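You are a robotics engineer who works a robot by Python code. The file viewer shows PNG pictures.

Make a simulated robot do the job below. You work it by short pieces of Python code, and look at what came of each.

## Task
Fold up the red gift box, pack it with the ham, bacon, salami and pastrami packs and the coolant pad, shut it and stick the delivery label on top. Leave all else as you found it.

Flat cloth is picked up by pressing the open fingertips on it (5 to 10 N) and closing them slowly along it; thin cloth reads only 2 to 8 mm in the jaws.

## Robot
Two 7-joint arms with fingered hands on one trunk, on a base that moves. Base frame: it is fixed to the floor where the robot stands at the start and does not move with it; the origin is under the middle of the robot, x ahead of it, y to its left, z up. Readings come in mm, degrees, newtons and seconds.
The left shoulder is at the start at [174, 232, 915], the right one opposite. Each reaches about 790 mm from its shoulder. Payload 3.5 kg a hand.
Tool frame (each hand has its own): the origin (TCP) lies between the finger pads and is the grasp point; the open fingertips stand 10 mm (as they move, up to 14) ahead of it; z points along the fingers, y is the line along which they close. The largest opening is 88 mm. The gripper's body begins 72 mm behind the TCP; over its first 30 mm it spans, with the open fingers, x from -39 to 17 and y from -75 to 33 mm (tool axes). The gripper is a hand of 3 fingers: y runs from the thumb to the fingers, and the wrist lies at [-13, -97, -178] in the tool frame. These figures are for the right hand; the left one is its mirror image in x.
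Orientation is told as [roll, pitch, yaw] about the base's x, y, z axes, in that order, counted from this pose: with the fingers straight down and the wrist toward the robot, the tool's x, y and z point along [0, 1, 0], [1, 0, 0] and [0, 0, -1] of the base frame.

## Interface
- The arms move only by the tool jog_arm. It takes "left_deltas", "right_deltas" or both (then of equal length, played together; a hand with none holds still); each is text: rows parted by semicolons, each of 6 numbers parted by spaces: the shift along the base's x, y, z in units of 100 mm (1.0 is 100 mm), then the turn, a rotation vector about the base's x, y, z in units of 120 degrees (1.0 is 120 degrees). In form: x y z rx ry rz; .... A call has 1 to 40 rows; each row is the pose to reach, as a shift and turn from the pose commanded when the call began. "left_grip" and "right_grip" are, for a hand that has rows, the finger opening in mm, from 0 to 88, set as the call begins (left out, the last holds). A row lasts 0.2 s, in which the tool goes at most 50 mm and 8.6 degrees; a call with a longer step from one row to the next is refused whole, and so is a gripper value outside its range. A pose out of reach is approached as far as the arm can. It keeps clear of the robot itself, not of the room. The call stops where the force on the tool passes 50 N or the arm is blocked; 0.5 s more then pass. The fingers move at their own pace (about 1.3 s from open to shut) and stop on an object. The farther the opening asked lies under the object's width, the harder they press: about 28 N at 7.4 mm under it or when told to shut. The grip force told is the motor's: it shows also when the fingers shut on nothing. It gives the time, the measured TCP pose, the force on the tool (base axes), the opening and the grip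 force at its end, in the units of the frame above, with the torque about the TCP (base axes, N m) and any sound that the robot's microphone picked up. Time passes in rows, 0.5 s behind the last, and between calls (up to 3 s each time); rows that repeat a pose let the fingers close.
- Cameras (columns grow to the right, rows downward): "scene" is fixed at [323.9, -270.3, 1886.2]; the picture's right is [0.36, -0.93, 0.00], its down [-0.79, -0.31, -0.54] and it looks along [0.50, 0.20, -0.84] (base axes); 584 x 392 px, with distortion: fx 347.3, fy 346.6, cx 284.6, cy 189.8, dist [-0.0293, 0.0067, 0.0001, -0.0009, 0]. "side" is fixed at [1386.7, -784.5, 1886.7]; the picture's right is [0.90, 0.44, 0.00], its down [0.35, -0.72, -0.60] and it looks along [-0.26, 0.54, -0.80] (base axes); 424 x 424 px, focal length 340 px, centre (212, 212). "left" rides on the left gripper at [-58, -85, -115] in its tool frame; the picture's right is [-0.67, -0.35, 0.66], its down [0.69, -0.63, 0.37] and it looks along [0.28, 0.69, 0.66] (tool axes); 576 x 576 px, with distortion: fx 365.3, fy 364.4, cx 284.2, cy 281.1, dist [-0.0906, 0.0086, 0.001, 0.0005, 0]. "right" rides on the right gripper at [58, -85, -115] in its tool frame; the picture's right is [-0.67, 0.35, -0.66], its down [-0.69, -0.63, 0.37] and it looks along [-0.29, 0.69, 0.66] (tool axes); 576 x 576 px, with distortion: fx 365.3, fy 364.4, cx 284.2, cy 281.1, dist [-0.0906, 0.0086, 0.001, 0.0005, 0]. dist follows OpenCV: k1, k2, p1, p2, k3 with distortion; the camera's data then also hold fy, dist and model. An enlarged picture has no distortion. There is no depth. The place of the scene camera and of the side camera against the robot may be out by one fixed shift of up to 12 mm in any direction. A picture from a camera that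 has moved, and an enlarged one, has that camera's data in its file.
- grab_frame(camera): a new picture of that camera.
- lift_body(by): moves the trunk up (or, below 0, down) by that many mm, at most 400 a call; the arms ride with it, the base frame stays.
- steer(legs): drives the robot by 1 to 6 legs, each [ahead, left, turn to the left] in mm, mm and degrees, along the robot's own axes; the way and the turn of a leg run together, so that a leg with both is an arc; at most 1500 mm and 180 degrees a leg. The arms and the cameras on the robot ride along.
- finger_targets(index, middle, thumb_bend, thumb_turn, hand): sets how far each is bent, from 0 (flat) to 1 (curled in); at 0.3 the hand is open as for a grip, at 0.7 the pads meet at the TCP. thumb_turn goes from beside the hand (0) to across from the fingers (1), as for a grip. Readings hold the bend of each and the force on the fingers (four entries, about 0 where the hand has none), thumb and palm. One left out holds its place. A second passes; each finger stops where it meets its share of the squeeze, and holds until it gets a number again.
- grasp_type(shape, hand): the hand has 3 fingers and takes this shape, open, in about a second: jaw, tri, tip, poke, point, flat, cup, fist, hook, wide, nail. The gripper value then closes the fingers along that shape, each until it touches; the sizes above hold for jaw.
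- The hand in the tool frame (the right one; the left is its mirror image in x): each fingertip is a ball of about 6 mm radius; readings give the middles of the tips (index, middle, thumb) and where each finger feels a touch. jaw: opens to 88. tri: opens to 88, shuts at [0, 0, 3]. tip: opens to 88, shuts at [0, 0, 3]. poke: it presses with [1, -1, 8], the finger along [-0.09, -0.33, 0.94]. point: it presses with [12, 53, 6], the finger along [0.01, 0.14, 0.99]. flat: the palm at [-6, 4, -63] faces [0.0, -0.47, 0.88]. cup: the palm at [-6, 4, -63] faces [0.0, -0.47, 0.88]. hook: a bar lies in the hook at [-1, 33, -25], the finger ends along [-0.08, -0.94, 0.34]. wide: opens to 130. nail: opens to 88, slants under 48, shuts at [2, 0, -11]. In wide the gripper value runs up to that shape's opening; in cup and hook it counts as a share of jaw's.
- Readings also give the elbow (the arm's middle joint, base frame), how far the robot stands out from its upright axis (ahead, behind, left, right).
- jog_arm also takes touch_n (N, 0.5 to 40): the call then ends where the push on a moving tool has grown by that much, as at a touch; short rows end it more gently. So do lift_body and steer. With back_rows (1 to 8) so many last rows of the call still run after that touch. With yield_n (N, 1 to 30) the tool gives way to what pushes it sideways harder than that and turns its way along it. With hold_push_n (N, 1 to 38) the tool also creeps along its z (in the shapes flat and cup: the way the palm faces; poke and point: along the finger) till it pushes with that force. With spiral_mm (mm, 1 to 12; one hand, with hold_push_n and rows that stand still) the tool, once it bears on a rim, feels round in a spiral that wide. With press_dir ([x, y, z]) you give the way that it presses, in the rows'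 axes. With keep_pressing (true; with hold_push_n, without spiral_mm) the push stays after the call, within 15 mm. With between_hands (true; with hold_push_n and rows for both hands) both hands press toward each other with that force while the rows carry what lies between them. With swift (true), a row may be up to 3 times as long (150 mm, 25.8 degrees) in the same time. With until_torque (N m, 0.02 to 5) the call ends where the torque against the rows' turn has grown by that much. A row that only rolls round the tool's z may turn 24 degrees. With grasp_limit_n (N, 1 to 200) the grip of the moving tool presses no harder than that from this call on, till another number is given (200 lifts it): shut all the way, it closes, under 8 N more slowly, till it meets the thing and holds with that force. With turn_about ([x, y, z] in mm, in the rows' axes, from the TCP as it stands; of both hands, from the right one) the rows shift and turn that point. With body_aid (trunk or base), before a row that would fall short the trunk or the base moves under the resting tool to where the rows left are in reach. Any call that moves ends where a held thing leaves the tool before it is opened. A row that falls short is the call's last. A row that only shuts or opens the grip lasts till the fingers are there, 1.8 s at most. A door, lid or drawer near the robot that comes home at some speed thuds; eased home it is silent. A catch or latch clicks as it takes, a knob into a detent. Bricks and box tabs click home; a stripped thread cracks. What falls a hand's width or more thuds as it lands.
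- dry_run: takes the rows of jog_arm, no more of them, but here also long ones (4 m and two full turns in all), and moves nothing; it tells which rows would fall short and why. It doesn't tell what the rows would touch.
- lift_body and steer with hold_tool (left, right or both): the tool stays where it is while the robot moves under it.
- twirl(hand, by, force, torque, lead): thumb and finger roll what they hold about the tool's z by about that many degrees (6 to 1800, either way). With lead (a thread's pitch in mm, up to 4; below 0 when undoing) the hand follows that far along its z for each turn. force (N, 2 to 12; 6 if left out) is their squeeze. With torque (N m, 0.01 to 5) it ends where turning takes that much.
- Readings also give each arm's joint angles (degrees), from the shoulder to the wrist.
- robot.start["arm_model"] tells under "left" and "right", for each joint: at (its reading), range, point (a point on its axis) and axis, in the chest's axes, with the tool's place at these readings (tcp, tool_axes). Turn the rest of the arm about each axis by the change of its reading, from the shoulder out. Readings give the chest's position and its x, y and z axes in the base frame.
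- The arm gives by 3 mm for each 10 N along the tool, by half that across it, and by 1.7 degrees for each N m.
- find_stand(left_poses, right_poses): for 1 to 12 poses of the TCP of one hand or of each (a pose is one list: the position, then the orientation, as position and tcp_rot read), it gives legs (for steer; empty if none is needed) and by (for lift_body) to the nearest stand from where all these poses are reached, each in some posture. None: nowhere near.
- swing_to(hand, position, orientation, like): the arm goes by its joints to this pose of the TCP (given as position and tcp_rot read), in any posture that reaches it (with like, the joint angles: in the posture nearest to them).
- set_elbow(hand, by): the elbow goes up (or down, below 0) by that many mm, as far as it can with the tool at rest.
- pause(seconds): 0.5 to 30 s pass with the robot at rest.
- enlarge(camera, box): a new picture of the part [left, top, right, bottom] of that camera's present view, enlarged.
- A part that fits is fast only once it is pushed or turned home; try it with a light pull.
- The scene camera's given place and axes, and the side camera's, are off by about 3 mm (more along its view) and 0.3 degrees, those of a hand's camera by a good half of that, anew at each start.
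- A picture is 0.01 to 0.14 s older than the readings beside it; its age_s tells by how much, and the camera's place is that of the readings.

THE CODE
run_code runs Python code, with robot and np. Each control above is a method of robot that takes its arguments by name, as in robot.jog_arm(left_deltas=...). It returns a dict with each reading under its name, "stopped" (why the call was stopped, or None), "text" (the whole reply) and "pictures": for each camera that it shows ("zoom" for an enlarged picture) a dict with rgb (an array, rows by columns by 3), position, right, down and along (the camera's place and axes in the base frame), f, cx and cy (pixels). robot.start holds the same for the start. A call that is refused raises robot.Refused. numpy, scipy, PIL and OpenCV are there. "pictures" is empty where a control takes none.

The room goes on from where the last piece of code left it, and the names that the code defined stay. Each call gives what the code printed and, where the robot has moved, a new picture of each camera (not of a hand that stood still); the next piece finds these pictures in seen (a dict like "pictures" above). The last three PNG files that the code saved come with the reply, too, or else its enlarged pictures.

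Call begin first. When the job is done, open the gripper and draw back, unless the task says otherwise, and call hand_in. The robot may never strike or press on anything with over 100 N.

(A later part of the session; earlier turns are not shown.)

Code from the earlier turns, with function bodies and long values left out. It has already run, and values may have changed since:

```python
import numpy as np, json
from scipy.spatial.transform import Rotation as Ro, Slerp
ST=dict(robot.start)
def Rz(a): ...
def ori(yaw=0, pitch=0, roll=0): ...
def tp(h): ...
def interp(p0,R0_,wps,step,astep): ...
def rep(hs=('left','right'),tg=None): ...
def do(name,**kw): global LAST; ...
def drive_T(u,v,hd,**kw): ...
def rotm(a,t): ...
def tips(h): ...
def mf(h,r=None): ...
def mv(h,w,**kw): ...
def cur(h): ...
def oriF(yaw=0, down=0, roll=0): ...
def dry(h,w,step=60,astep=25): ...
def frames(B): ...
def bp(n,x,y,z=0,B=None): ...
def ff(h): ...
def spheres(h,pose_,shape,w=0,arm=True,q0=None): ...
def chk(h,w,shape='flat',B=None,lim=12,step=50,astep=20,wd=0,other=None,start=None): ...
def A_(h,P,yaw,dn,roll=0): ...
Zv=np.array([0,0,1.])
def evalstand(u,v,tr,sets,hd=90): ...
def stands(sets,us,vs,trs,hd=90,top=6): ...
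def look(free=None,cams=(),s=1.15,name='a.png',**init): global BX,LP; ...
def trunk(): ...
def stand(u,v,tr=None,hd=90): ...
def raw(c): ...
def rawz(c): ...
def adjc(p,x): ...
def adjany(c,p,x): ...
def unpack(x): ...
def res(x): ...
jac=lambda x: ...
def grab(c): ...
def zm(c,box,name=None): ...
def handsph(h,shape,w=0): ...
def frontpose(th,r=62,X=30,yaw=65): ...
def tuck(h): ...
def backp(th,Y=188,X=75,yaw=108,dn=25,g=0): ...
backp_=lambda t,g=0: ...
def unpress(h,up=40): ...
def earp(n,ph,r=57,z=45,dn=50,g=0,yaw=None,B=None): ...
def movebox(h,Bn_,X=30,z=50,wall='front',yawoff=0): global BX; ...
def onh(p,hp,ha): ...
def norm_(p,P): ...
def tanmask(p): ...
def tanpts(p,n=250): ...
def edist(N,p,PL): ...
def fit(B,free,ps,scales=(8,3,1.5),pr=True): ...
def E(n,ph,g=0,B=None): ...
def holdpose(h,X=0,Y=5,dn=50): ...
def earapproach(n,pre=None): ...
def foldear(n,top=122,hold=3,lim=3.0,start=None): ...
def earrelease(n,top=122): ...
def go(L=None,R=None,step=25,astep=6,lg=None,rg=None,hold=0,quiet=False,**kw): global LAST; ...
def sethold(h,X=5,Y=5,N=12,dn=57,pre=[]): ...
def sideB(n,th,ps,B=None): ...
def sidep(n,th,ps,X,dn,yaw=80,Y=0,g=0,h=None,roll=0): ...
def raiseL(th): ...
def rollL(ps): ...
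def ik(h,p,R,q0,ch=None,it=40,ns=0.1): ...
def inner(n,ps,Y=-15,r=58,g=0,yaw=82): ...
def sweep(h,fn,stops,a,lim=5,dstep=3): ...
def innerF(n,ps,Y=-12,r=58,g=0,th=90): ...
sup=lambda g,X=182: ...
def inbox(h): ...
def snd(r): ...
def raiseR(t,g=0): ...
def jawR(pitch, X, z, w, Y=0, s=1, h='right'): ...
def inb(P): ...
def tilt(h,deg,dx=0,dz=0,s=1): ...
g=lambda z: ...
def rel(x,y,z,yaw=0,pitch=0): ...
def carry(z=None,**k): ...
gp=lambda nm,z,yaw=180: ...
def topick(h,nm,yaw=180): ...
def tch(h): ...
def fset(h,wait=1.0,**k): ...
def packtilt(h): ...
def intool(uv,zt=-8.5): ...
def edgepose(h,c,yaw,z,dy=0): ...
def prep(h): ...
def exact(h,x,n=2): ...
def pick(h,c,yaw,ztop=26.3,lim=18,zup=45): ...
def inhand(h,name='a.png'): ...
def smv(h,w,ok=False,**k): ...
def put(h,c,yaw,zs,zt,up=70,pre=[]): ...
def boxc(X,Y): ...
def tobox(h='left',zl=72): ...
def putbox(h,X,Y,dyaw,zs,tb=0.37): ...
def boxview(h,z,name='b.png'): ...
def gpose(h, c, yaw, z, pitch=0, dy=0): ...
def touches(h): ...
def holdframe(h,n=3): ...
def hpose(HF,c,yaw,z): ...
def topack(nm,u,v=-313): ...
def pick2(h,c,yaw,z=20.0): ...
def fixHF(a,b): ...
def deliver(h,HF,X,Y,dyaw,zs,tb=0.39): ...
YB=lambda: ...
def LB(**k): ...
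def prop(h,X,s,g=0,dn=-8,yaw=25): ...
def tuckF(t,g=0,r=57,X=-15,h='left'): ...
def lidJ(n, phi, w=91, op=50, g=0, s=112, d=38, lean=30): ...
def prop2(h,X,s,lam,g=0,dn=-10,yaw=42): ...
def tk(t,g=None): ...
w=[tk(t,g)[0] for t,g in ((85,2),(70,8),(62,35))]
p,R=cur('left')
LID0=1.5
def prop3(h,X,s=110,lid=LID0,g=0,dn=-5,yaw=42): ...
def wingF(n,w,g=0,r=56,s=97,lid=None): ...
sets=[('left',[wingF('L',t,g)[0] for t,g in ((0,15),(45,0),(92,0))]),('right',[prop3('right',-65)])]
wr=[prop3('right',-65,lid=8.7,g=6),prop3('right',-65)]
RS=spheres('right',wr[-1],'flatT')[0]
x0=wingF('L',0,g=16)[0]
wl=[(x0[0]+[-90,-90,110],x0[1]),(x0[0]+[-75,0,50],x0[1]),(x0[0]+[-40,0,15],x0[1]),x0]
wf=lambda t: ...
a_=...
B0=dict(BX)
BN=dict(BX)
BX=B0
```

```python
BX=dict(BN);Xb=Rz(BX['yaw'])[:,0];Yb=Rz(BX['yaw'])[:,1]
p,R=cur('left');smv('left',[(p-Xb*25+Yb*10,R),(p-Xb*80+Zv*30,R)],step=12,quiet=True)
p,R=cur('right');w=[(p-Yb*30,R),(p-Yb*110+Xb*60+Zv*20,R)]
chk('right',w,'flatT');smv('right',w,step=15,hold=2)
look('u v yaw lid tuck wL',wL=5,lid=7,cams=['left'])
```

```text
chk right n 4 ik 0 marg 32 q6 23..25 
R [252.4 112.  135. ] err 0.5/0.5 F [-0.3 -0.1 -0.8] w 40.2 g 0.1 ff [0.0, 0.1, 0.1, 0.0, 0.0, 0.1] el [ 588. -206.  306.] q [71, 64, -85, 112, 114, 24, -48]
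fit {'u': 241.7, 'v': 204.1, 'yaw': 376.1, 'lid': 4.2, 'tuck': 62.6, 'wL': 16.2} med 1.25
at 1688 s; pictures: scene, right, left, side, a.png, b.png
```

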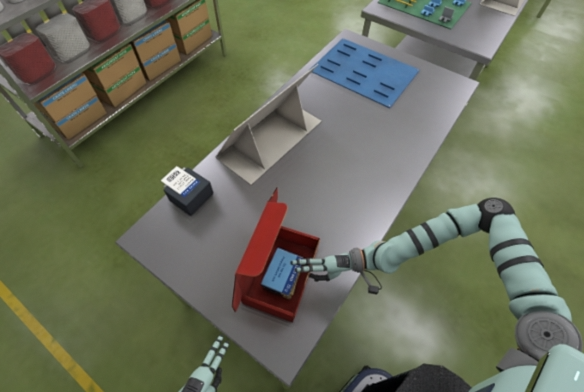

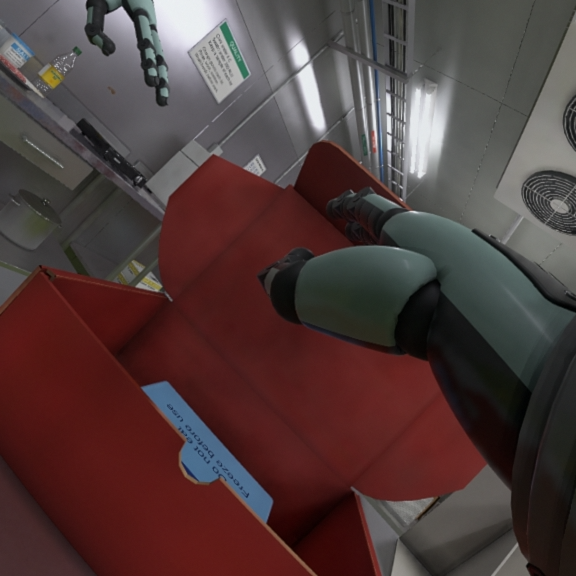

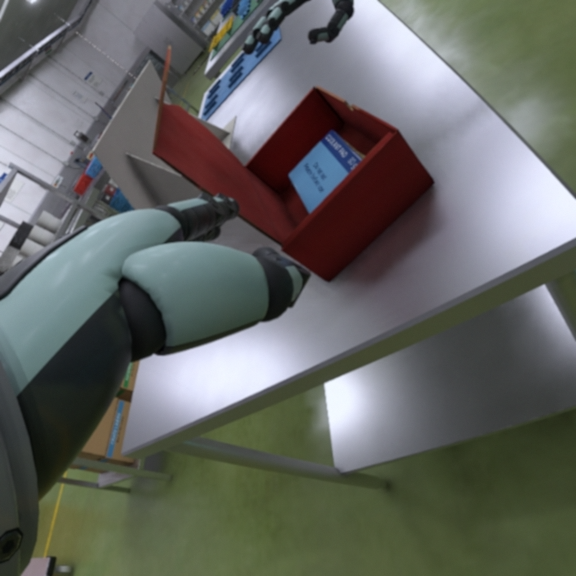

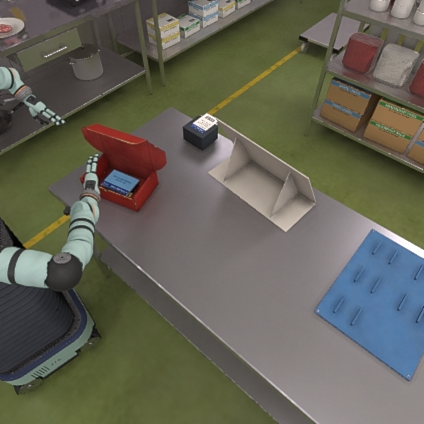

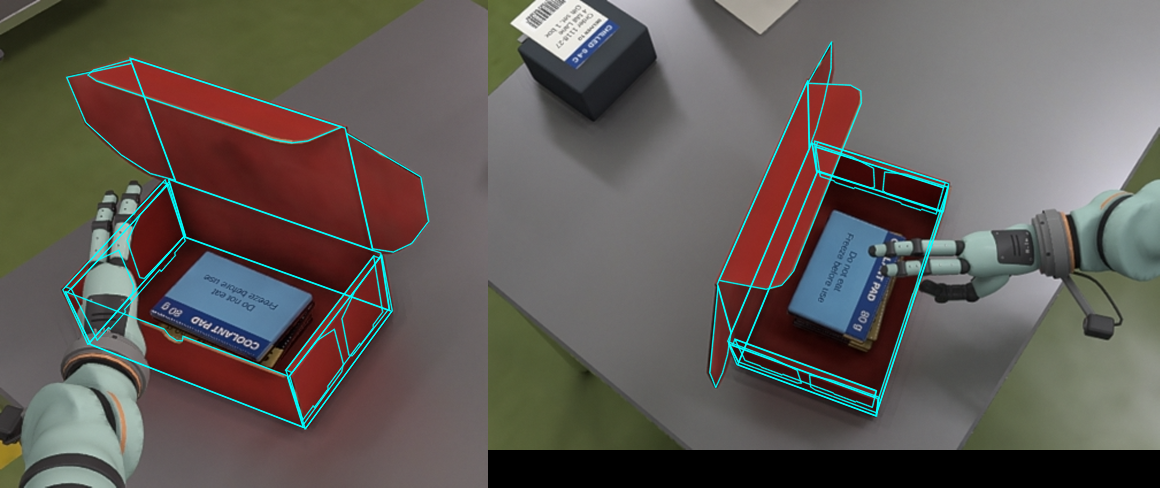

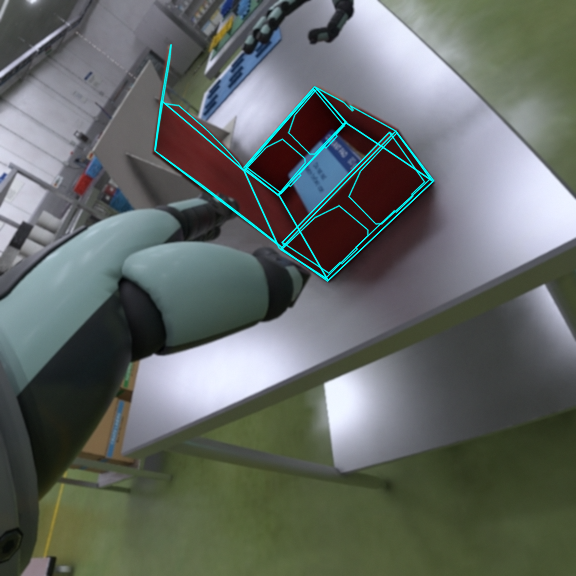

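```python
def tpin(h,X,r=46,yaw=25,back=0,B=None):
    sg=1 if h=='right' else -1;Rt,t=frames(B or BX)['tuck'];y=-Rt[:,2];z=rotm(y,np.radians(sg*yaw))@(-Rt[:,1])
    return (bp('tuck',X,311+r,0,B)-z*back,np.c_[np.cross(y,z),y,z])
def wingF(n,w,g=0,r=50,s=97,lid=None):
    sg=1 if n=='R' else -1;h='right' if sg>0 else 'left';Bq=LB(**{'w'+n:w,'lid':(BX['lid'] if lid is None else lid)});P=bp('w'+n,sg*(111.5+r),157+s,-8-g,Bq)
    return A_(h,P,YB()+sg*np.interp(w,[0,45,90],[92,78,62]),np.interp(w,[0,90],[50,32])),Bq
sL=[('left',[wingF('L',t,g)[0] for t,g in ((16,15),(50,0),(92,0))]),('right',[tpin('right',-65,back=70),tpin('right',-65)])]
sR=[('right',[wingF('R',t,g)[0] for t,g in ((0,15),(50,0),(92,0))]),('left',[tpin('left',65,back=70),tpin('left',65)])]
sJ=[('right',[lidJ('R',ph)[0] for ph in (90,65,40)]),('left',[lidJ('L',ph)[0] for ph in (90,65,40)])]
for nm,s_ in (('L',sL),('R',sR),('J',sJ)):
    print(nm);stands(s_,[270,340,410,480],[-350,-400,-450],[170,230,290],hd=104,top=3)
```

```text
L
((410, -350, 170), [(25, 85), (25, 58)])
((340, -350, 230), [(32, 77), (21, 40)])
((270, -400, 170), [(26, 82), (15, 45)])
R
((340, -350, 170), [(-17, 91), (25, 69)])
((270, -350, 170), [(-18, 94), (27, 75)])
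((410, -350, 170), [(-26, 90), (19, 60)])
J
((340, -350, 230), [(32, 54), (31, 48)])
((270, -350, 230), [(34, 61), (30, 51)])
((410, -350, 170), [(29, 58), (26, 57)])
at 1688 s; pictures: none, as the robot has not moved
```

```python
def wingF(n,w,g=0,r=50,s=100,lid=None,y0=70,d0=62):
    sg=1 if n=='R' else -1;h='right' if sg>0 else 'left';Bq=LB(**{'w'+n:w,'lid':(BX['lid'] if lid is None else lid)});P=bp('w'+n,sg*(111.5+r),157+s,-8-g,Bq)
    return A_(h,P,YB()+sg*np.interp(w,[0,90],[y0,55]),np.interp(w,[0,45,90],[d0,45,32])),Bq
for y0,d0 in ((75,62),(60,62),(60,45),(75,35)):
    sR=[('right',[wingF('R',t,g,y0=y0,d0=d0)[0] for t,g in ((0,15),(50,0),(92,0))]),('left',[tpin('left',65,back=70),tpin('left',65)])]
    print(y0,d0);stands(sR,[270,340,410],[-350],[130,170,230],hd=104,top=2)
    stands(sR,[200,270,340],[-315],[130,170,230],hd=92,top=2)
```

```text
75 62
((270, -350, 170), [(25, 79), (27, 75)])
((340, -350, 170), [(29, 78), (25, 69)])
((200, -315, 170), [(21, 89), (27, 94)])
((200, -315, 130), [(16, 87), (26, 99)])
60 62
((340, -350, 230), [(38, 75), (30, 54)])
((270, -350, 170), [(28, 78), (27, 75)])
((200, -315, 170), [(27, 87), (27, 94)])
((200, -315, 230), [(33, 87), (26, 82)])
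60 45
((340, -350, 230), [(43, 76), (30, 54)])
((270, -350, 170), [(30, 82), (27, 75)])
((200, -315, 170), [(28, 90), (27, 94)])
((200, -315, 230), [(37, 89), (26, 82)])
75 35
((340, -350, 170), [(28, 83), (25, 69)])
((270, -350, 170), [(23, 86), (27, 75)])
((200, -315, 170), [(16, 94), (27, 94)])
((270, -315, 170), [(27, 89), (16, 90)])
at 1688 s; pictures: none, as the robot has not moved
```

```python
wr=[(np.array([400,40,190.]),oriF(45,15)),(np.array([470,60,300.]),ori(25,20))];wl=[(tp('left')[0]+[-40,-60,70],None),(np.array([-70,110,330.]),ori(-35,20))]
chk('right',wr,'flatT');chk('left',wl,'flatT')
if dry('right',wr) and dry('left',wl): go(L=wl,R=wr)
drive_T(96,-520,78.8);drive_T(370,-520,104);rep()
```

```text
chk right n 7 ik 0 marg 27 q6 -43..13 
chk left n 5 ik 0 marg 15 q6 -73..-50 
dry right 6 every row is in reach
dry left 4 every row is in reach
L [-71.8 109.2 329.8] err 2.0/0.1 F [-0.9  0.3 -0.8] w 40.5 g 0.0 ff [0.1, 0.1, 0.1, 0.1, 0.0, 0.0] el [-401. -175.  415.] q [46, 102, -16, 129, 100, -55, 49]
R [470.5  59.  301.4] err 1.8/0.3 F [0.7 0.2 0. ] w 39.4 g 0.1 ff [0.0, 0.0, 0.1, 0.1, 0.0, 0.0] el [ 632. -350.  418.] q [73, 99, -55, 113, 120, -41, 6]
base T [  95. -515.] 79.2
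base T [ 369. -525.] 104.4
L [   5.2 -142.6  330.8]  F [ 0.5 -0.2 -0.7] w 40.5 g 0.1 ff [0.0, 0.0, 0.1, 0.0, 0.0, 0.0] el [-168. -541.  413.] q [47, 102, -16, 129, 100, -56, 49]
R [517.7  44.2 299.3]  F [ 0.2 -0.1 -0.6] w 39.8 g 0.1 ff [0.1, 0.1, 0.0, 0.0, 0.1, 0.0] el [ 836. -256.  418.] q [73, 99, -55, 113, 120, -41, 6]
at 1697 s; pictures: scene, right, left, side
```

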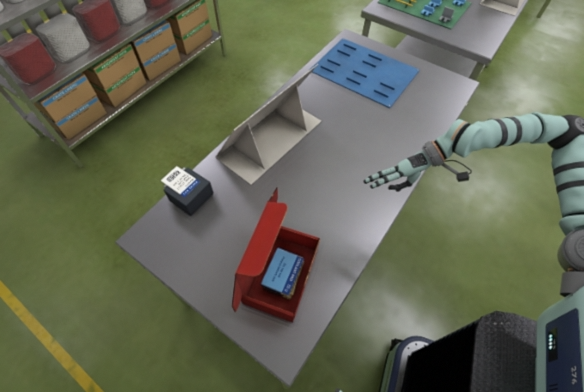

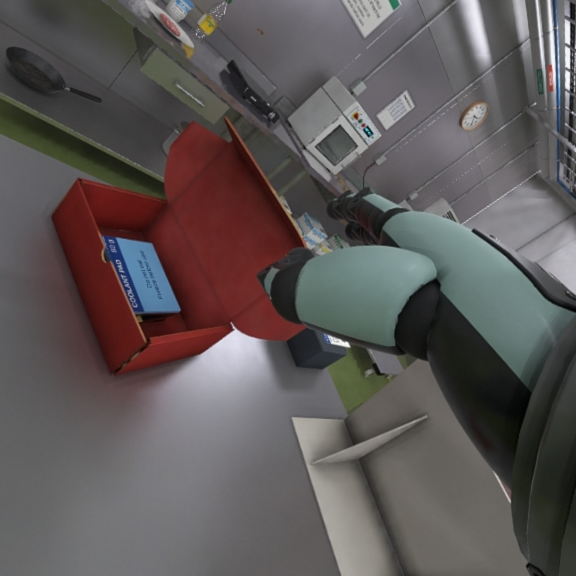

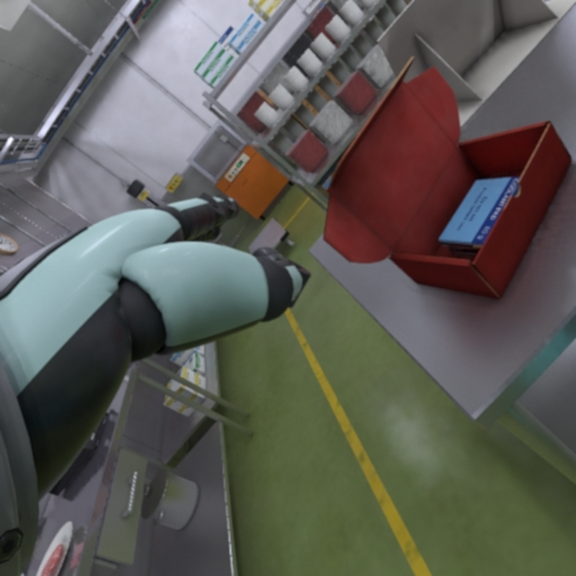

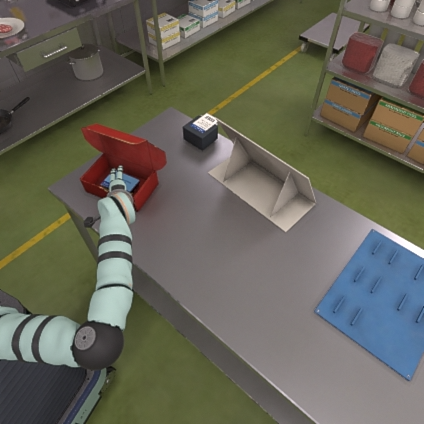

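```python
drive_T(340,-352,104)
do('grasp_type',shape='jaw',hand='right');do('pause',seconds=2);mv('right',(None,None),rg=36,hold=5,quiet=True)
look('u v yaw lid tuck wL wR',cams=['right'])
def wingF(n,w,g=0,r=48,s=100,lid=None,y0=62,d0=58):
    sg=1 if n=='R' else -1;h='right' if sg>0 else 'left';Bq=LB(**{'w'+n:w,'lid':(BX['lid'] if lid is None else lid)});P=bp('w'+n,sg*(111.5+r),157+s,-8-g,Bq)
    return A_(h,P,YB()+sg*np.interp(w,[0,90],[y0,55]),np.interp(w,[0,45,90],[d0,45,32])),Bq
wr=[tpin('right',60,back=90,yaw=35),tpin('right',-62,back=60),tpin('right',-62)]
chk('right',wr,'jaw',wd=36);dry('right',wr);RS=spheres('right',wr[-1],'jaw',10)[0]
x0=wingF('L',16,g=24)[0];wl=[(x0[0]+[-70,-60,110],x0[1]),(x0[0]+[-15,0,70],x0[1]),x0]
chk('left',wl,'flatT',lim=15,other=RS);dry('left',wl+[wingF('L',45)[0],wingF('L',92)[0]])
for t in (16,30,60,92):
    x,Bq=wingF('L',t);chk('left',[x],'flatT',B=Bq,start=x,other=RS,lim=12)
```

```text
base T [ 342. -349.] 104.4
fit {'u': 241.8, 'v': 204.7, 'yaw': 376.2, 'lid': 4.3, 'tuck': 61.8, 'wL': 16.0, 'wR': 1.5} med 1.53
chk right n 8 ik 0 marg 19 q6 -44..-13 
dry right 7 every row is in reach
chk left n 7 ik 0 marg 28 q6 -113..-76 index-wL 1@6
dry left 8 every row is in reach
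chk left n 1 ik 0 marg 46 q6 -96..-96 middle-wL -3@0; index-wL 4@0
chk left n 1 ik 0 marg 49 q6 -90..-90 middle-wL 0@0; index-wL 2@0
chk left n 1 ik 0 marg 46 q6 -77..-77 index-wL -6@0; middle-wL 0@0
chk left n 1 ik 0 marg 39 q6 -65..-65 index-wL -3@0; middle-wL 0@0
at 1705 s; pictures: scene, right, left, side, a.png, b.png
```

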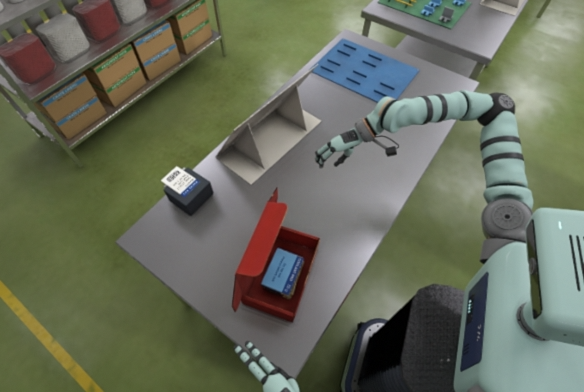

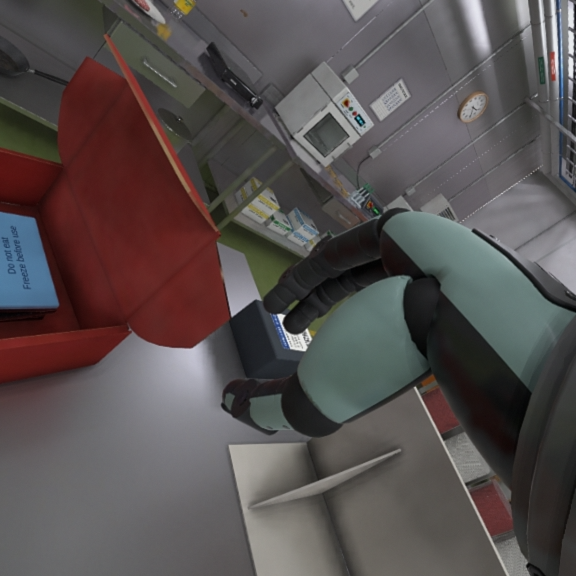

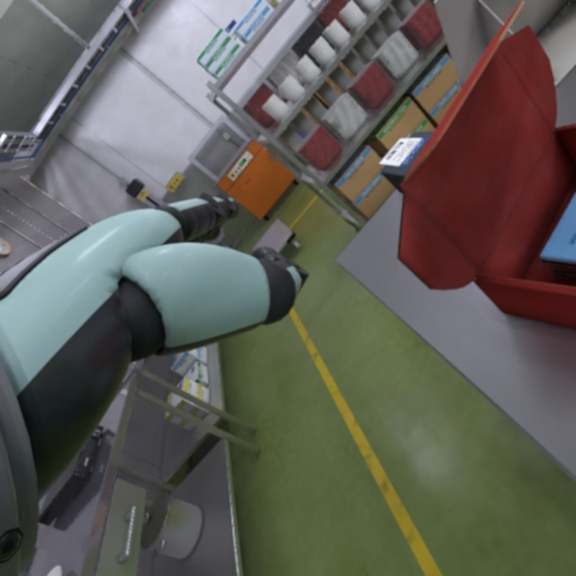

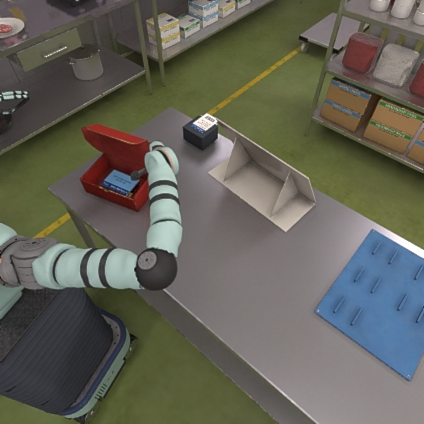

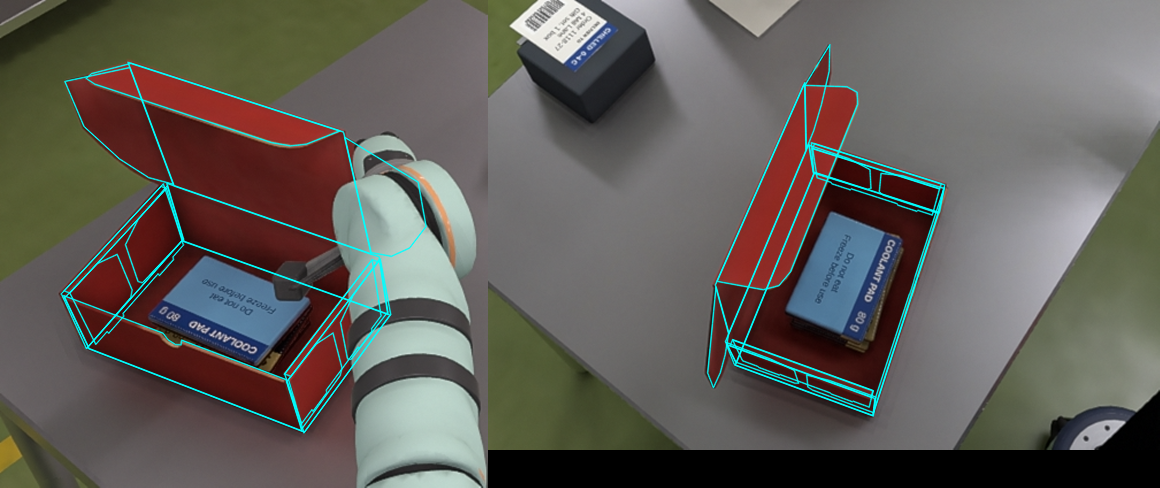

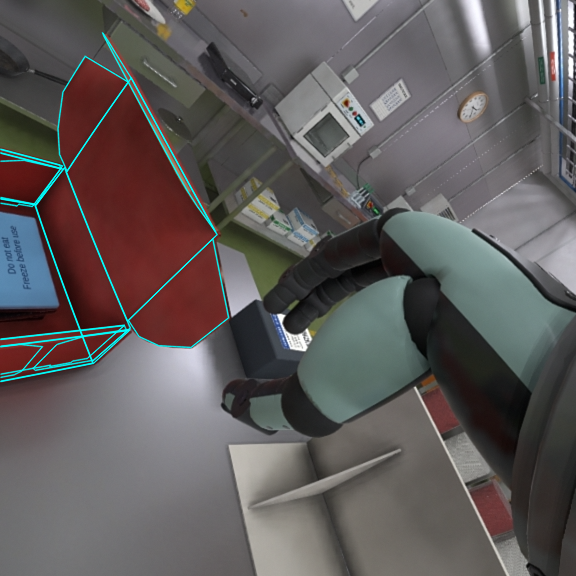

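```python
import inspect
print(BX)
rep()
```

```text
{'u': 241.8, 'v': 204.7, 'yaw': 376.2, 'z': 1.5, 'back': 87.7, 'lid': 4.3, 'tuck': 61.8, 'rx': 0, 'strR': 90, 'inR': 90, 'outR': 90, 'front': 89, 'beR': 90, 'feR': 90, 'feL': 90, 'beL': 90, 'outL': 90, 'strL': 90, 'inL': 90, 'ry': 0, 'wR': 1.5, 'wL': 16.0}
L [-24.9  29.1 330.1]  F [ 0.4 -0.7  0.1] w 40.5 g 0.1 ff [0.0, 0.1, 0.0, 0.0, 0.1, 0.0] el [-196. -364.  413.] q [47, 102, -16, 129, 100, -56, 49]
R [486.2 220.  300.6]  F [0.3 0.3 0.4] w 36.5 g 0.0 ff [0.0, 0.1, 0.0, 0.0, 0.0, 0.0] el [805. -80. 418.] q [73, 99, -55, 113, 120, -41, 6]
at 1705 s; pictures: none, as the robot has not moved
```

```python
look('u v yaw lid tuck wL wR',cams=['left','right'])
print(BX)
```

```text
fit {'u': 241.9, 'v': 204.6, 'yaw': 376.2, 'lid': 4.1, 'tuck': 62.3, 'wL': 16.4, 'wR': 0.8} med 1.70
{'u': 241.9, 'v': 204.6, 'yaw': 376.2, 'z': 1.5, 'back': 87.7, 'lid': 4.1, 'tuck': 62.3, 'rx': 0, 'strR': 90, 'inR': 90, 'outR': 90, 'front': 89, 'beR': 90, 'feR': 90, 'feL': 90, 'beL': 90, 'outL': 90, 'strL': 90, 'inL': 90, 'ry': 0, 'wR': 0.8, 'wL': 16.4}
at 1705 s; pictures: a.png, b.png
```

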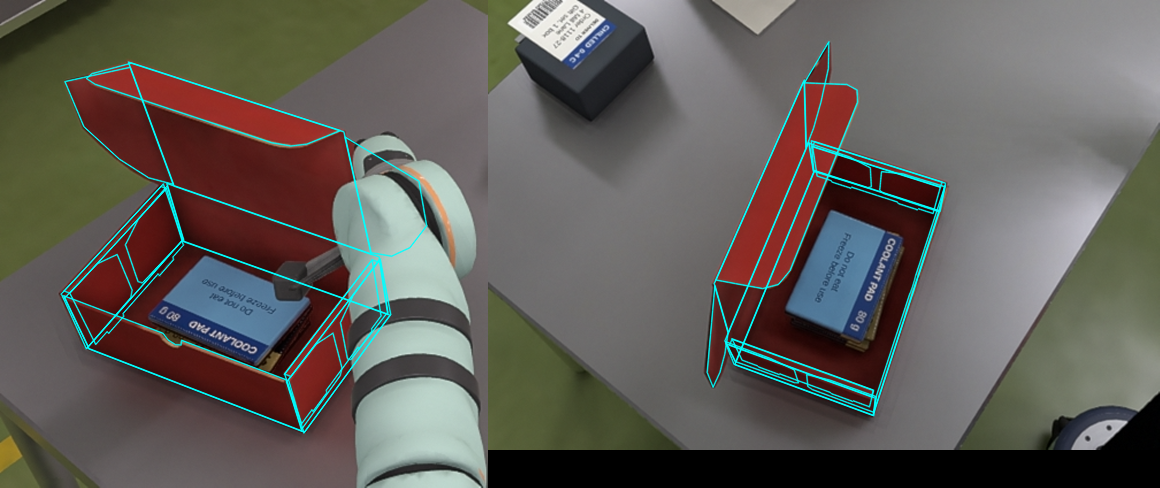

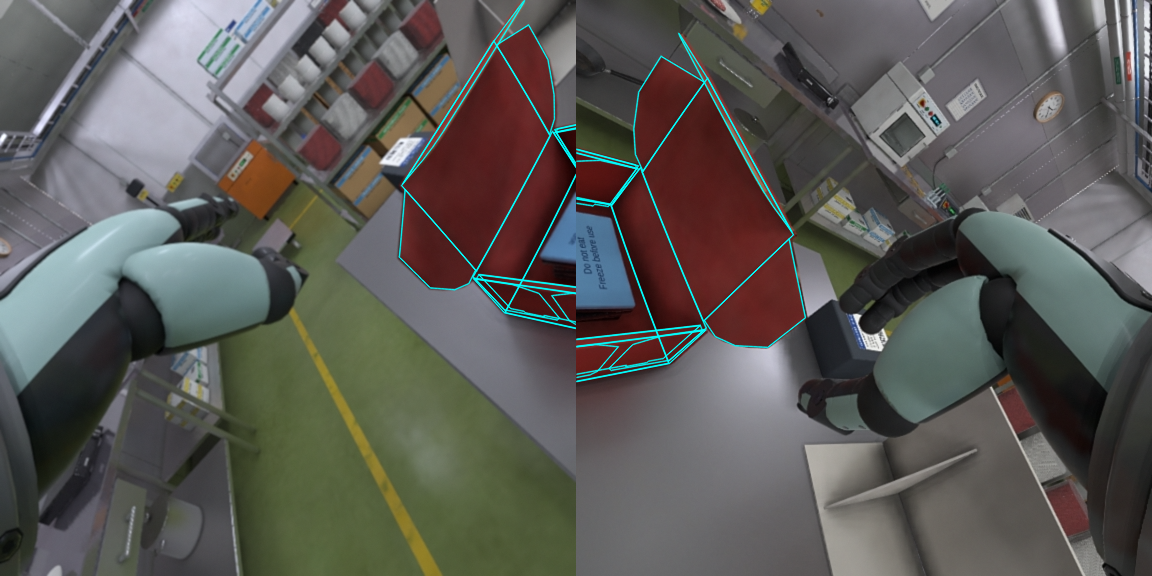

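```python
wr=[tpin('right',60,back=90,yaw=35),tpin('right',-62,back=60),tpin('right',-62)]
chk('right',wr,'jaw',wd=36)
dry('right',wr)
r=smv('right',wr[:2],hold=1)
look('u v yaw lid tuck',cams=['right'])
```

```text
chk right n 8 ik 0 marg 19 q6 -43..-13 
dry right 7 every row is in reach
R [212.8 180.4 276.7] err 2.9/0.2 F [ 0.9 -0.5  0.2] w 36.5 g 0.1 ff [0.0, 0.0, 0.0, 0.1, 0.0, 0.0] el [566. -53.  90.] q [37, 17, -29, 120, -8, -50, 67]
fit {'u': 242.0, 'v': 204.4, 'yaw': 376.1, 'lid': 4.1, 'tuck': 63.9} med 1.79
at 1709 s; pictures: scene, right, side, a.png, b.png
```

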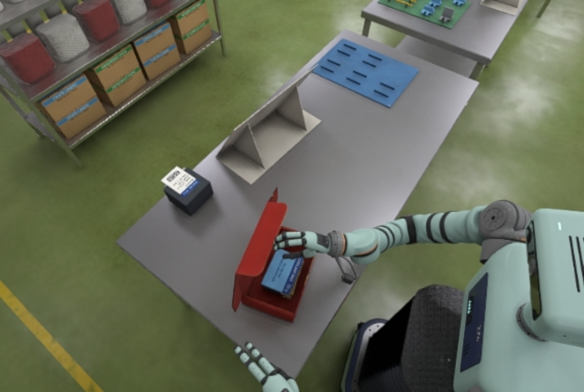

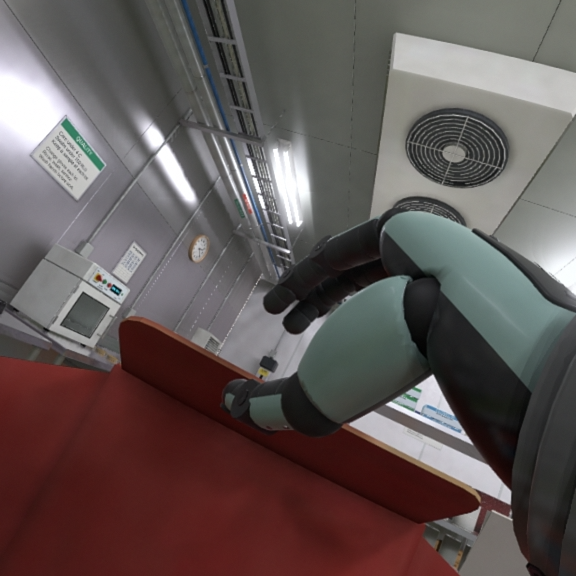

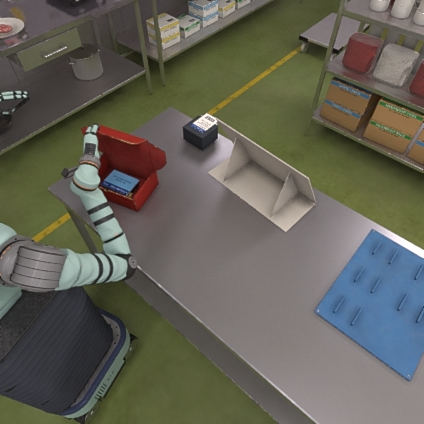

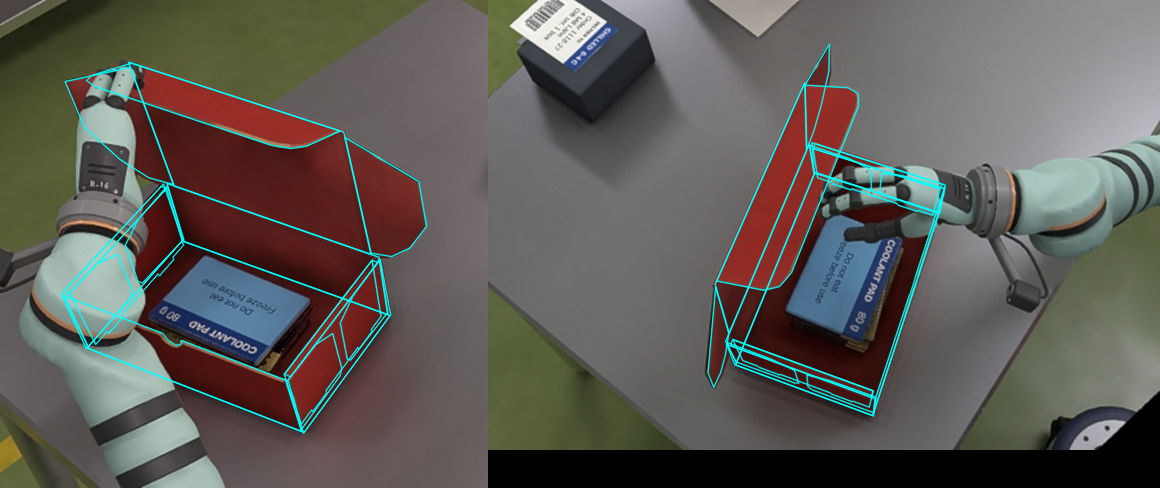

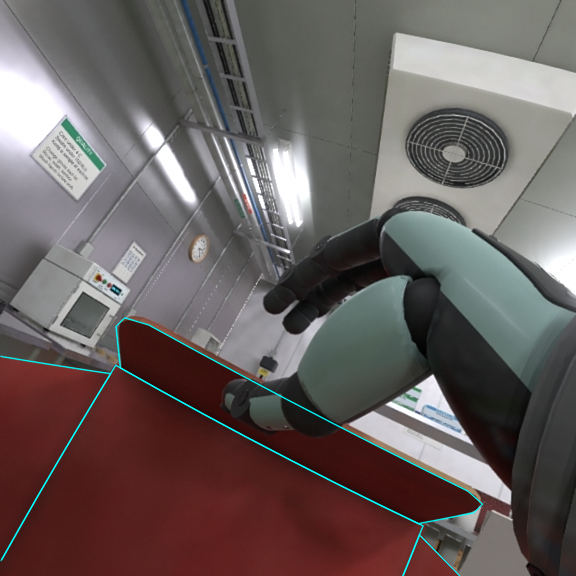

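```python
BX['tuck']=63
r=smv('right',[tpin('right',-62)],step=15,hold=1)
r=smv('right',[tpin('right',-62)],hold=6,rg=0,grasp_limit_n=10)
do('pause',seconds=1);rep()
look('u v yaw lid tuck wL wR',cams=['right'])
```

```text
R [173.  221.6 253.5] err 0.7/0.4 F [ 1.  -0.3 -0.2] w 36.5 g 0.0 ff [0.0, 0.0, 0.0, 0.0, 0.0, 0.0] el [535. -47.  98.] q [41, 12, -29, 105, -19, -39, 70]
R [172.8 223.8 253.6] err 2.4/0.2 F [ 0.  -0.2  1.3] w 0.1 g 1.5 ff [0.7, 1.3, 0.0, 0.1, 0.9, 0.0] el [535. -49.  98.] q [41, 12, -29, 105, -19, -39, 70]
L [-24.7  30.6 330.4]  F [-0.3  0.2  0.1] w 40.2 g 0.0 ff [0.1, 0.1, 0.0, 0.1, 0.1, 0.0] el [-196. -365.  412.] q [47, 102, -16, 129, 100, -56, 49]
R [173.  224.  253.3]  F [ 0.4 -0.4  1.6] w 0.0 g 10.2 ff [6.6, 4.3, 0.0, 0.1, 9.9, 0.0] el [533. -46.  97.] q [41, 12, -29, 105, -19, -39, 70]
fit {'u': 242.3, 'v': 204.6, 'yaw': 376.1, 'lid': 5.1, 'tuck': 65.7, 'wL': 16.8, 'wR': 3.1} med 1.97
at 1714 s; pictures: scene, right, side, a.png, b.png
```

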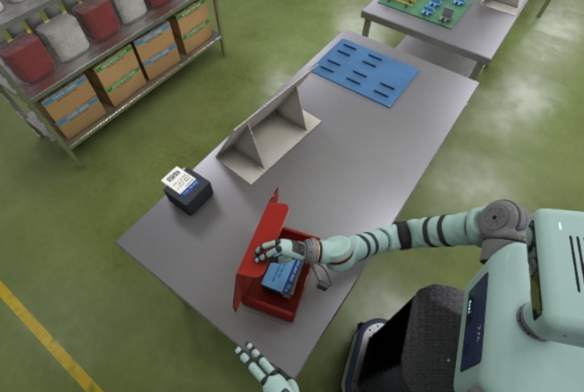

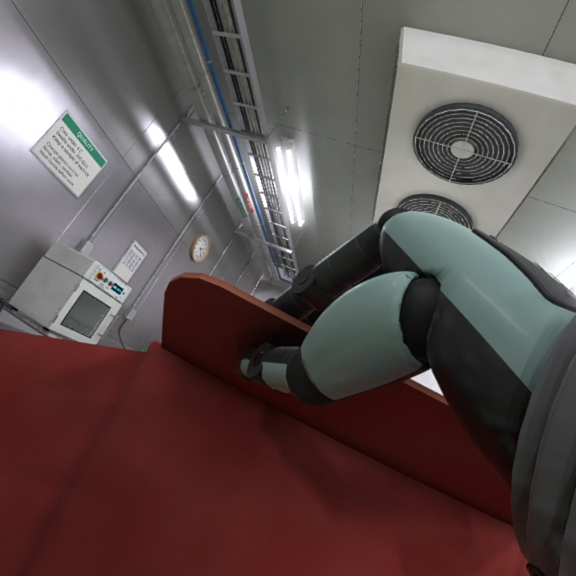

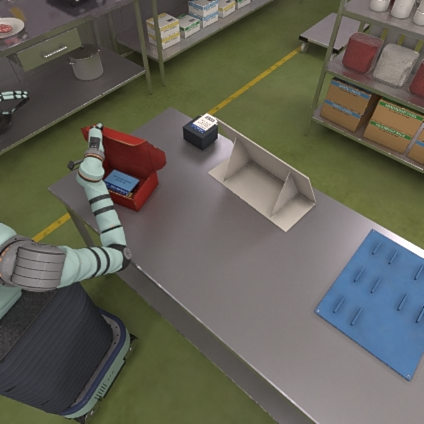

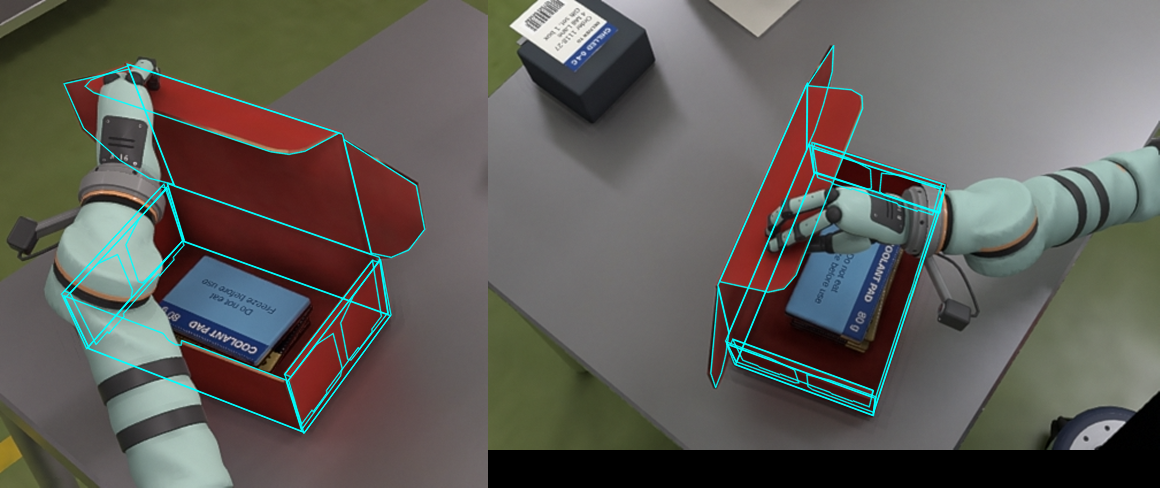

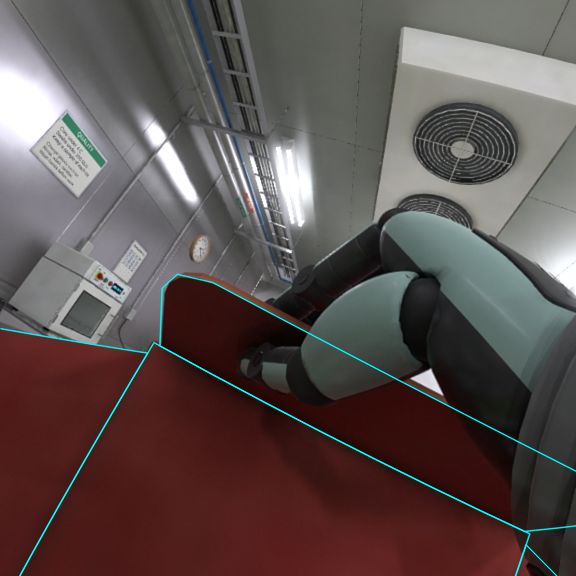

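```python
BX.update(lid=4.6,wR=1.5,wL=16.4,tuck=64.5)
p0,R0=cur('left');print(p0.round(),tips('left'))
for g in (24,35,45):
    pw,Rw=wingF('L',16,g=g)[0]
    Rwl=frames(BX)['wL'][0]
    wl=[(pw+np.array([0,0,110])+Rwl[:,0]*(-50),Rw),(pw+np.array([0,0,110]),Rw),(pw,Rw)]
    print(g,pw.round());chk('left',wl,'flatT');dry('left',wl)
```

```text
[-25.  31. 330.] [[ -89.5785119    45.64666923  382.79388808]
 [-104.03814182   32.89796543  374.80078766]
 [ -37.28303287   39.2457098   365.62791618]]
24 [  0. 180. 183.]
chk left n 11 ik 0 marg 3 q6 -142..-95 index-wL 2@10
dry left 8 left hand would fall short: row 3, 4, 5, 6, 7, 8 (row 3: joint 5 at its end (1 is at the shoulder); short by 5.0 mm and 6.0 degrees; no clear posture reaches the last pose from here; it does with the base 100.0 mm ahead and 0.0 to the left and the trunk moved by -150.0; with body_aid the robot looks for a place from which the rows are in reach)
35 [ -6. 190. 184.]
chk left n 11 ik 0 marg 3 q6 -142..-95 
dry left 8 left hand would fall short: row 3, 4, 5, 6, 7, 8 (row 3: joint 5 at its end (1 is at the shoulder); short by 6.0 mm and 6.0 degrees; no clear posture reaches the last pose from here; it does with the base 100.0 mm ahead and 0.0 to the left and the trunk moved by -150.0; with body_aid the robot looks for a place from which the rows are in reach)
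45 [-11. 198. 184.]
chk left n 11 ik 0 marg 4 q6 -142..-94 
dry left 8 left hand would fall short: row 3, 4, 5, 6, 7, 8 (row 3: joint 5 at its end (1 is at the shoulder); short by 6.0 mm and 6.0 degrees; no clear posture reaches the last pose from here; it does with the base 200.0 mm ahead and 0.0 to the left; with body_aid the robot looks for a place from which the rows are in reach)
at 1714 s; pictures: scene, side
```

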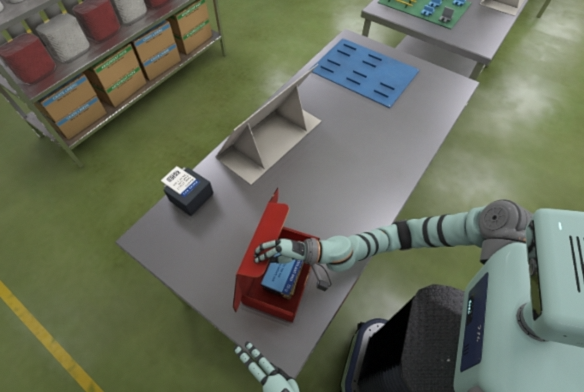

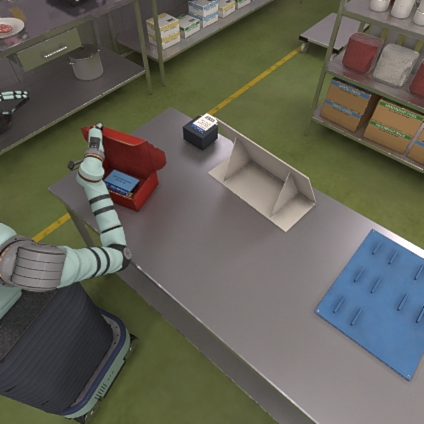

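```python
print(ST['left_joint angles'],[ (j['range']) for j in robot.start['arm_model']['left']['joints']] if 'joints' in robot.start['arm_model']['left'] else robot.start['arm_model']['left'].keys())
pw,Rw=wingF('L',16,g=33)[0]
Rwl=frames(BX)['wL'][0]
for dz,dx in ((0,-60),(30,-60),(60,-60),(0,-90)):
    wl=[(pw+np.array([0,0,dz])+Rwl[:,0]*dx,Rw),(pw,Rw)]
    print(dz,dx);chk('left',wl,'flatT');dry('left',wl)
    ws=[wingF('L',t)[0] for t in (16,30,45,60,75,90)]
    dry('left',wl+ws)
```

```text
[46.8, 101.9, -16.1, 129.0, 99.7, -55.6, 49.3] dict_keys(['at', 'range', 'point', 'axis', 'slides', 'tcp', 'tool_axes'])
0 -60
chk left n 9 ik 0 marg 2 q6 -143..-82 index-wL 11@8
dry left 6 left hand would fall short: row 4, 5, 6 (row 4: joint 5 at its end (1 is at the shoulder); short by 31.0 mm and 21.0 degrees; no clear posture reaches the last pose from here; it does with the base 100.0 mm ahead and 0.0 to the left and the trunk moved by -150.0; with body_aid the robot looks for a place from which the rows are in reach)
dry left 12 left hand would fall short: row 4, 5, 6, 7, 8, 9, 10, 11 (row 4: joint 5 at its end (1 is at the shoulder); short by 31.0 mm and 21.0 degrees; another posture of the arm reaches the last pose; with body_aid the robot looks for a place from which the rows are in reach)
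30 -60
chk left n 9 ik 0 marg 2 q6 -143..-86 index-wL 11@8
dry left 7 left hand would fall short: row 4, 5, 6, 7 (row 4: joint 5 at its end (1 is at the shoulder); short by 33.0 mm and 25.0 degrees; no clear posture reaches the last pose from here; it does with the base 100.0 mm ahead and 0.0 to the left and the trunk moved by -150.0; with body_aid the robot looks for a place from which the rows are in reach)
dry left 13 left hand would fall short: row 4, 5, 6, 7, 8, 9, 10, 11, 12 (row 4: joint 5 at its end (1 is at the shoulder); short by 33.0 mm and 25.0 degrees; another posture of the arm reaches the last pose; with body_aid the robot looks for a place from which the rows are in reach)
60 -60
chk left n 9 ik 0 marg 3 q6 -142..-89 index-wL 11@8
dry left 7 left hand would fall short: row 4, 5, 6, 7 (row 4: joint 5 at its end (1 is at the shoulder); short by 32.0 mm and 27.0 degrees; no clear posture reaches the last pose from here; it does with the base 100.0 mm ahead and 0.0 to the left and the trunk moved by -150.0; with body_aid the robot looks for a place from which the rows are in reach)
dry left 13 left hand would fall short: row 4, 5, 6, 7, 8, 9, 10, 11, 12 (row 4: joint 5 at its end (1 is at the shoulder); short by 32.0 mm and 27.0 degrees; another posture of the arm reaches the last pose; with body_aid the robot looks for a place from which the rows are in reach)
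0 -90
chk left n 9 ik 0 marg 3 q6 -142..-81 index-wL 11@8
dry left 7 left hand would fall short: row 4, 5, 6, 7 (row 4: joint 5 at its end (1 is at the shoulder); short by 34.0 mm and 24.0 degrees; no clear posture reaches the last pose from here; it does with the base 100.0 mm ahead and 0.0 to the left and the trunk moved by -150.0; with body_aid the robot looks for a place from which the rows are in reach)
dry left 13 left hand would fall short: row 4, 5, 6, 7, 8, 9, 10, 11, 12 (row 4: joint 5 at its end (1 is at the shoulder); short by 34.0 mm and 24.0 degrees; another posture of the arm reaches the last pose; with body_aid the robot looks for a place from which the rows are in reach)
at 1714 s; pictures: scene, side
```

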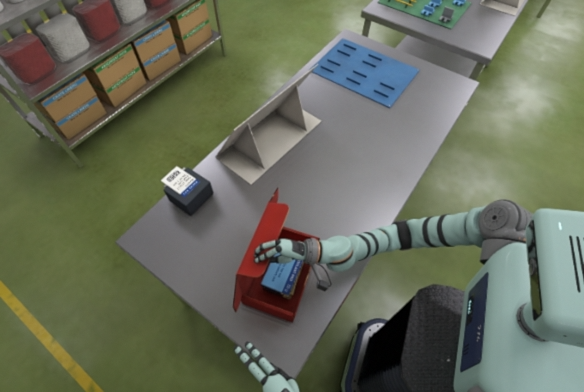

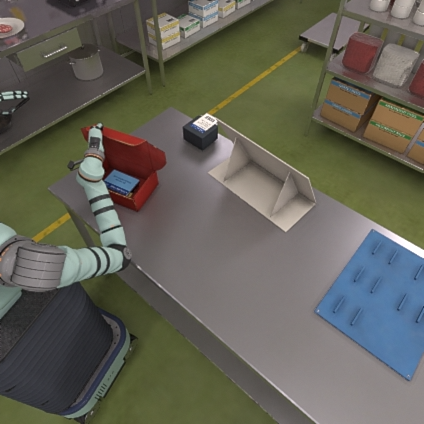

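```python
print(robot.start['arm_model']['left']['range'])
q=None
for x in interp(*cur('left'),[(pw,Rw)]+ws,50,20):
    D,q,e=spheres('left',x,'flatT',q0=q);print(x[0].round(),np.round(q),round(e,1))
```

```text
[[-66.0, 170.0], [-23.0, 147.0], [-147.0, 147.0], [2.0, 144.0], [-164.0, 164.0], [-164.0, 164.0], [-172.0, 172.0]]
[-22.  53. 309.] [  92.   75.  -62.  134.  105. -143.  171.] 0.0
[-19.  76. 288.] [  78.   75.  -50.  130.   88. -121.  135.] 0.0
[-16.  98. 267.] [  72.   74.  -44.  124.   83. -102.  104.] 0.0
[-13. 121. 246.] [ 69.  71. -43. 114.  86. -89.  75.] 0.0
[-10. 143. 225.] [ 70.  66. -43. 102.  96. -85.  48.] 0.0
[ -7. 166. 204.] [ 73.  58. -45.  86. 107. -89.  23.] 0.0
[ -5. 188. 183.] [ 78.  48. -46.  66. 117. -99.   2.] 0.0
[ 13. 160. 182.] [ 75.  52. -46.  78. 117. -97.   9.] 0.0
[ 20. 149. 175.] [ 71.  54. -44.  85. 114. -92.  10.] 0.0
[ 31. 139. 168.] [ 66.  56. -41.  92. 111. -86.  11.] 0.0
[ 44. 132. 161.] [ 62.  57. -39.  97. 106. -80.  13.] 0.0
[ 59. 129. 154.] [ 58.  57. -38. 101. 101. -74.  14.] 0.0
[ 74. 129. 148.] [ 54.  56. -36. 104.  95. -69.  15.] 0.0
at 1714 s; pictures: none, as the robot has not moved
```

```python
print(cur('left')[1].round(2),tp('left'),Rw.round(2),np.degrees(np.linalg.norm(Ro.from_matrix(Rw@cur('left')[1].T).as_rotvec())))
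for (y,d) in ((90,10),(70,20),(50,30),(90,45)):
    w1=A_('left',np.array([-60,90,300.]),y,d)
    wl=[w1,(pw+np.array([-40,-20,50]),Rw),(pw,Rw)]
    print(y,d);chk('left',wl,'flatT');dry('left',wl+ws)
```

```text
[[-0.32 -0.91 -0.28]
 [-0.89  0.19  0.42]
 [-0.33  0.38 -0.86]] (array([-24.69100349,  30.62163201, 330.4       ]), array([[-0.32075483, -0.90615918, -0.27566626],
       [-0.88714985,  0.18547479,  0.42256864],
       [-0.33178531,  0.38009821, -0.86339091]])) [[-0.71  0.69 -0.15]
 [ 0.7   0.7  -0.15]
 [ 0.   -0.21 -0.98]] 124.96954614138143
90 10
chk left n 12 ik 25 marg 0 q6 -162..-87 index-wL 11@11
dry left 16 left hand would fall short: row 7, 8, 9, 10, 11, 12, 13, 14, 15, 16 (row 7: joint 5, 6 at its end (1 is at the shoulder); short by 11.0 mm and 16.0 degrees; another posture of the arm reaches the last pose; with body_aid the robot looks for a place from which the rows are in reach)
70 20
chk left n 10 ik 7 marg 0 q6 -91..-59 index-wL 11@9
dry left 15 left hand would fall short: row 6, 7, 8, 9, 10, 11, 12, 13, 14, 15 (row 6: joint 5 at its end (1 is at the shoulder); short by 20.0 mm and 22.0 degrees; another posture of the arm reaches the last pose; with body_aid the robot looks for a place from which the rows are in reach)
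50 30
chk left n 9 ik 0 marg 0 q6 -115..-68 index-wL 11@8
dry left 14 left hand would fall short: row 5, 6, 7, 8, 9, 10, 11, 12, 13 (row 5: joint 5 at its end (1 is at the shoulder); short by 35.0 mm and 26.0 degrees; another posture of the arm reaches the last pose; with body_aid the robot looks for a place from which the rows are in reach)
90 45
chk left n 11 ik 0 marg 0 q6 -105..-78 index-wL 11@10
dry left 16 left hand would fall short: row 6, 7, 8, 9, 10, 11, 12, 13, 14, 15, 16 (row 6: joint 5, 6 at its end (1 is at the shoulder); short by 12.0 mm and 16.0 degrees; another posture of the arm reaches the last pose; with body_aid the robot looks for a place from which the rows are in reach)
at 1714 s; pictures: scene, side
```

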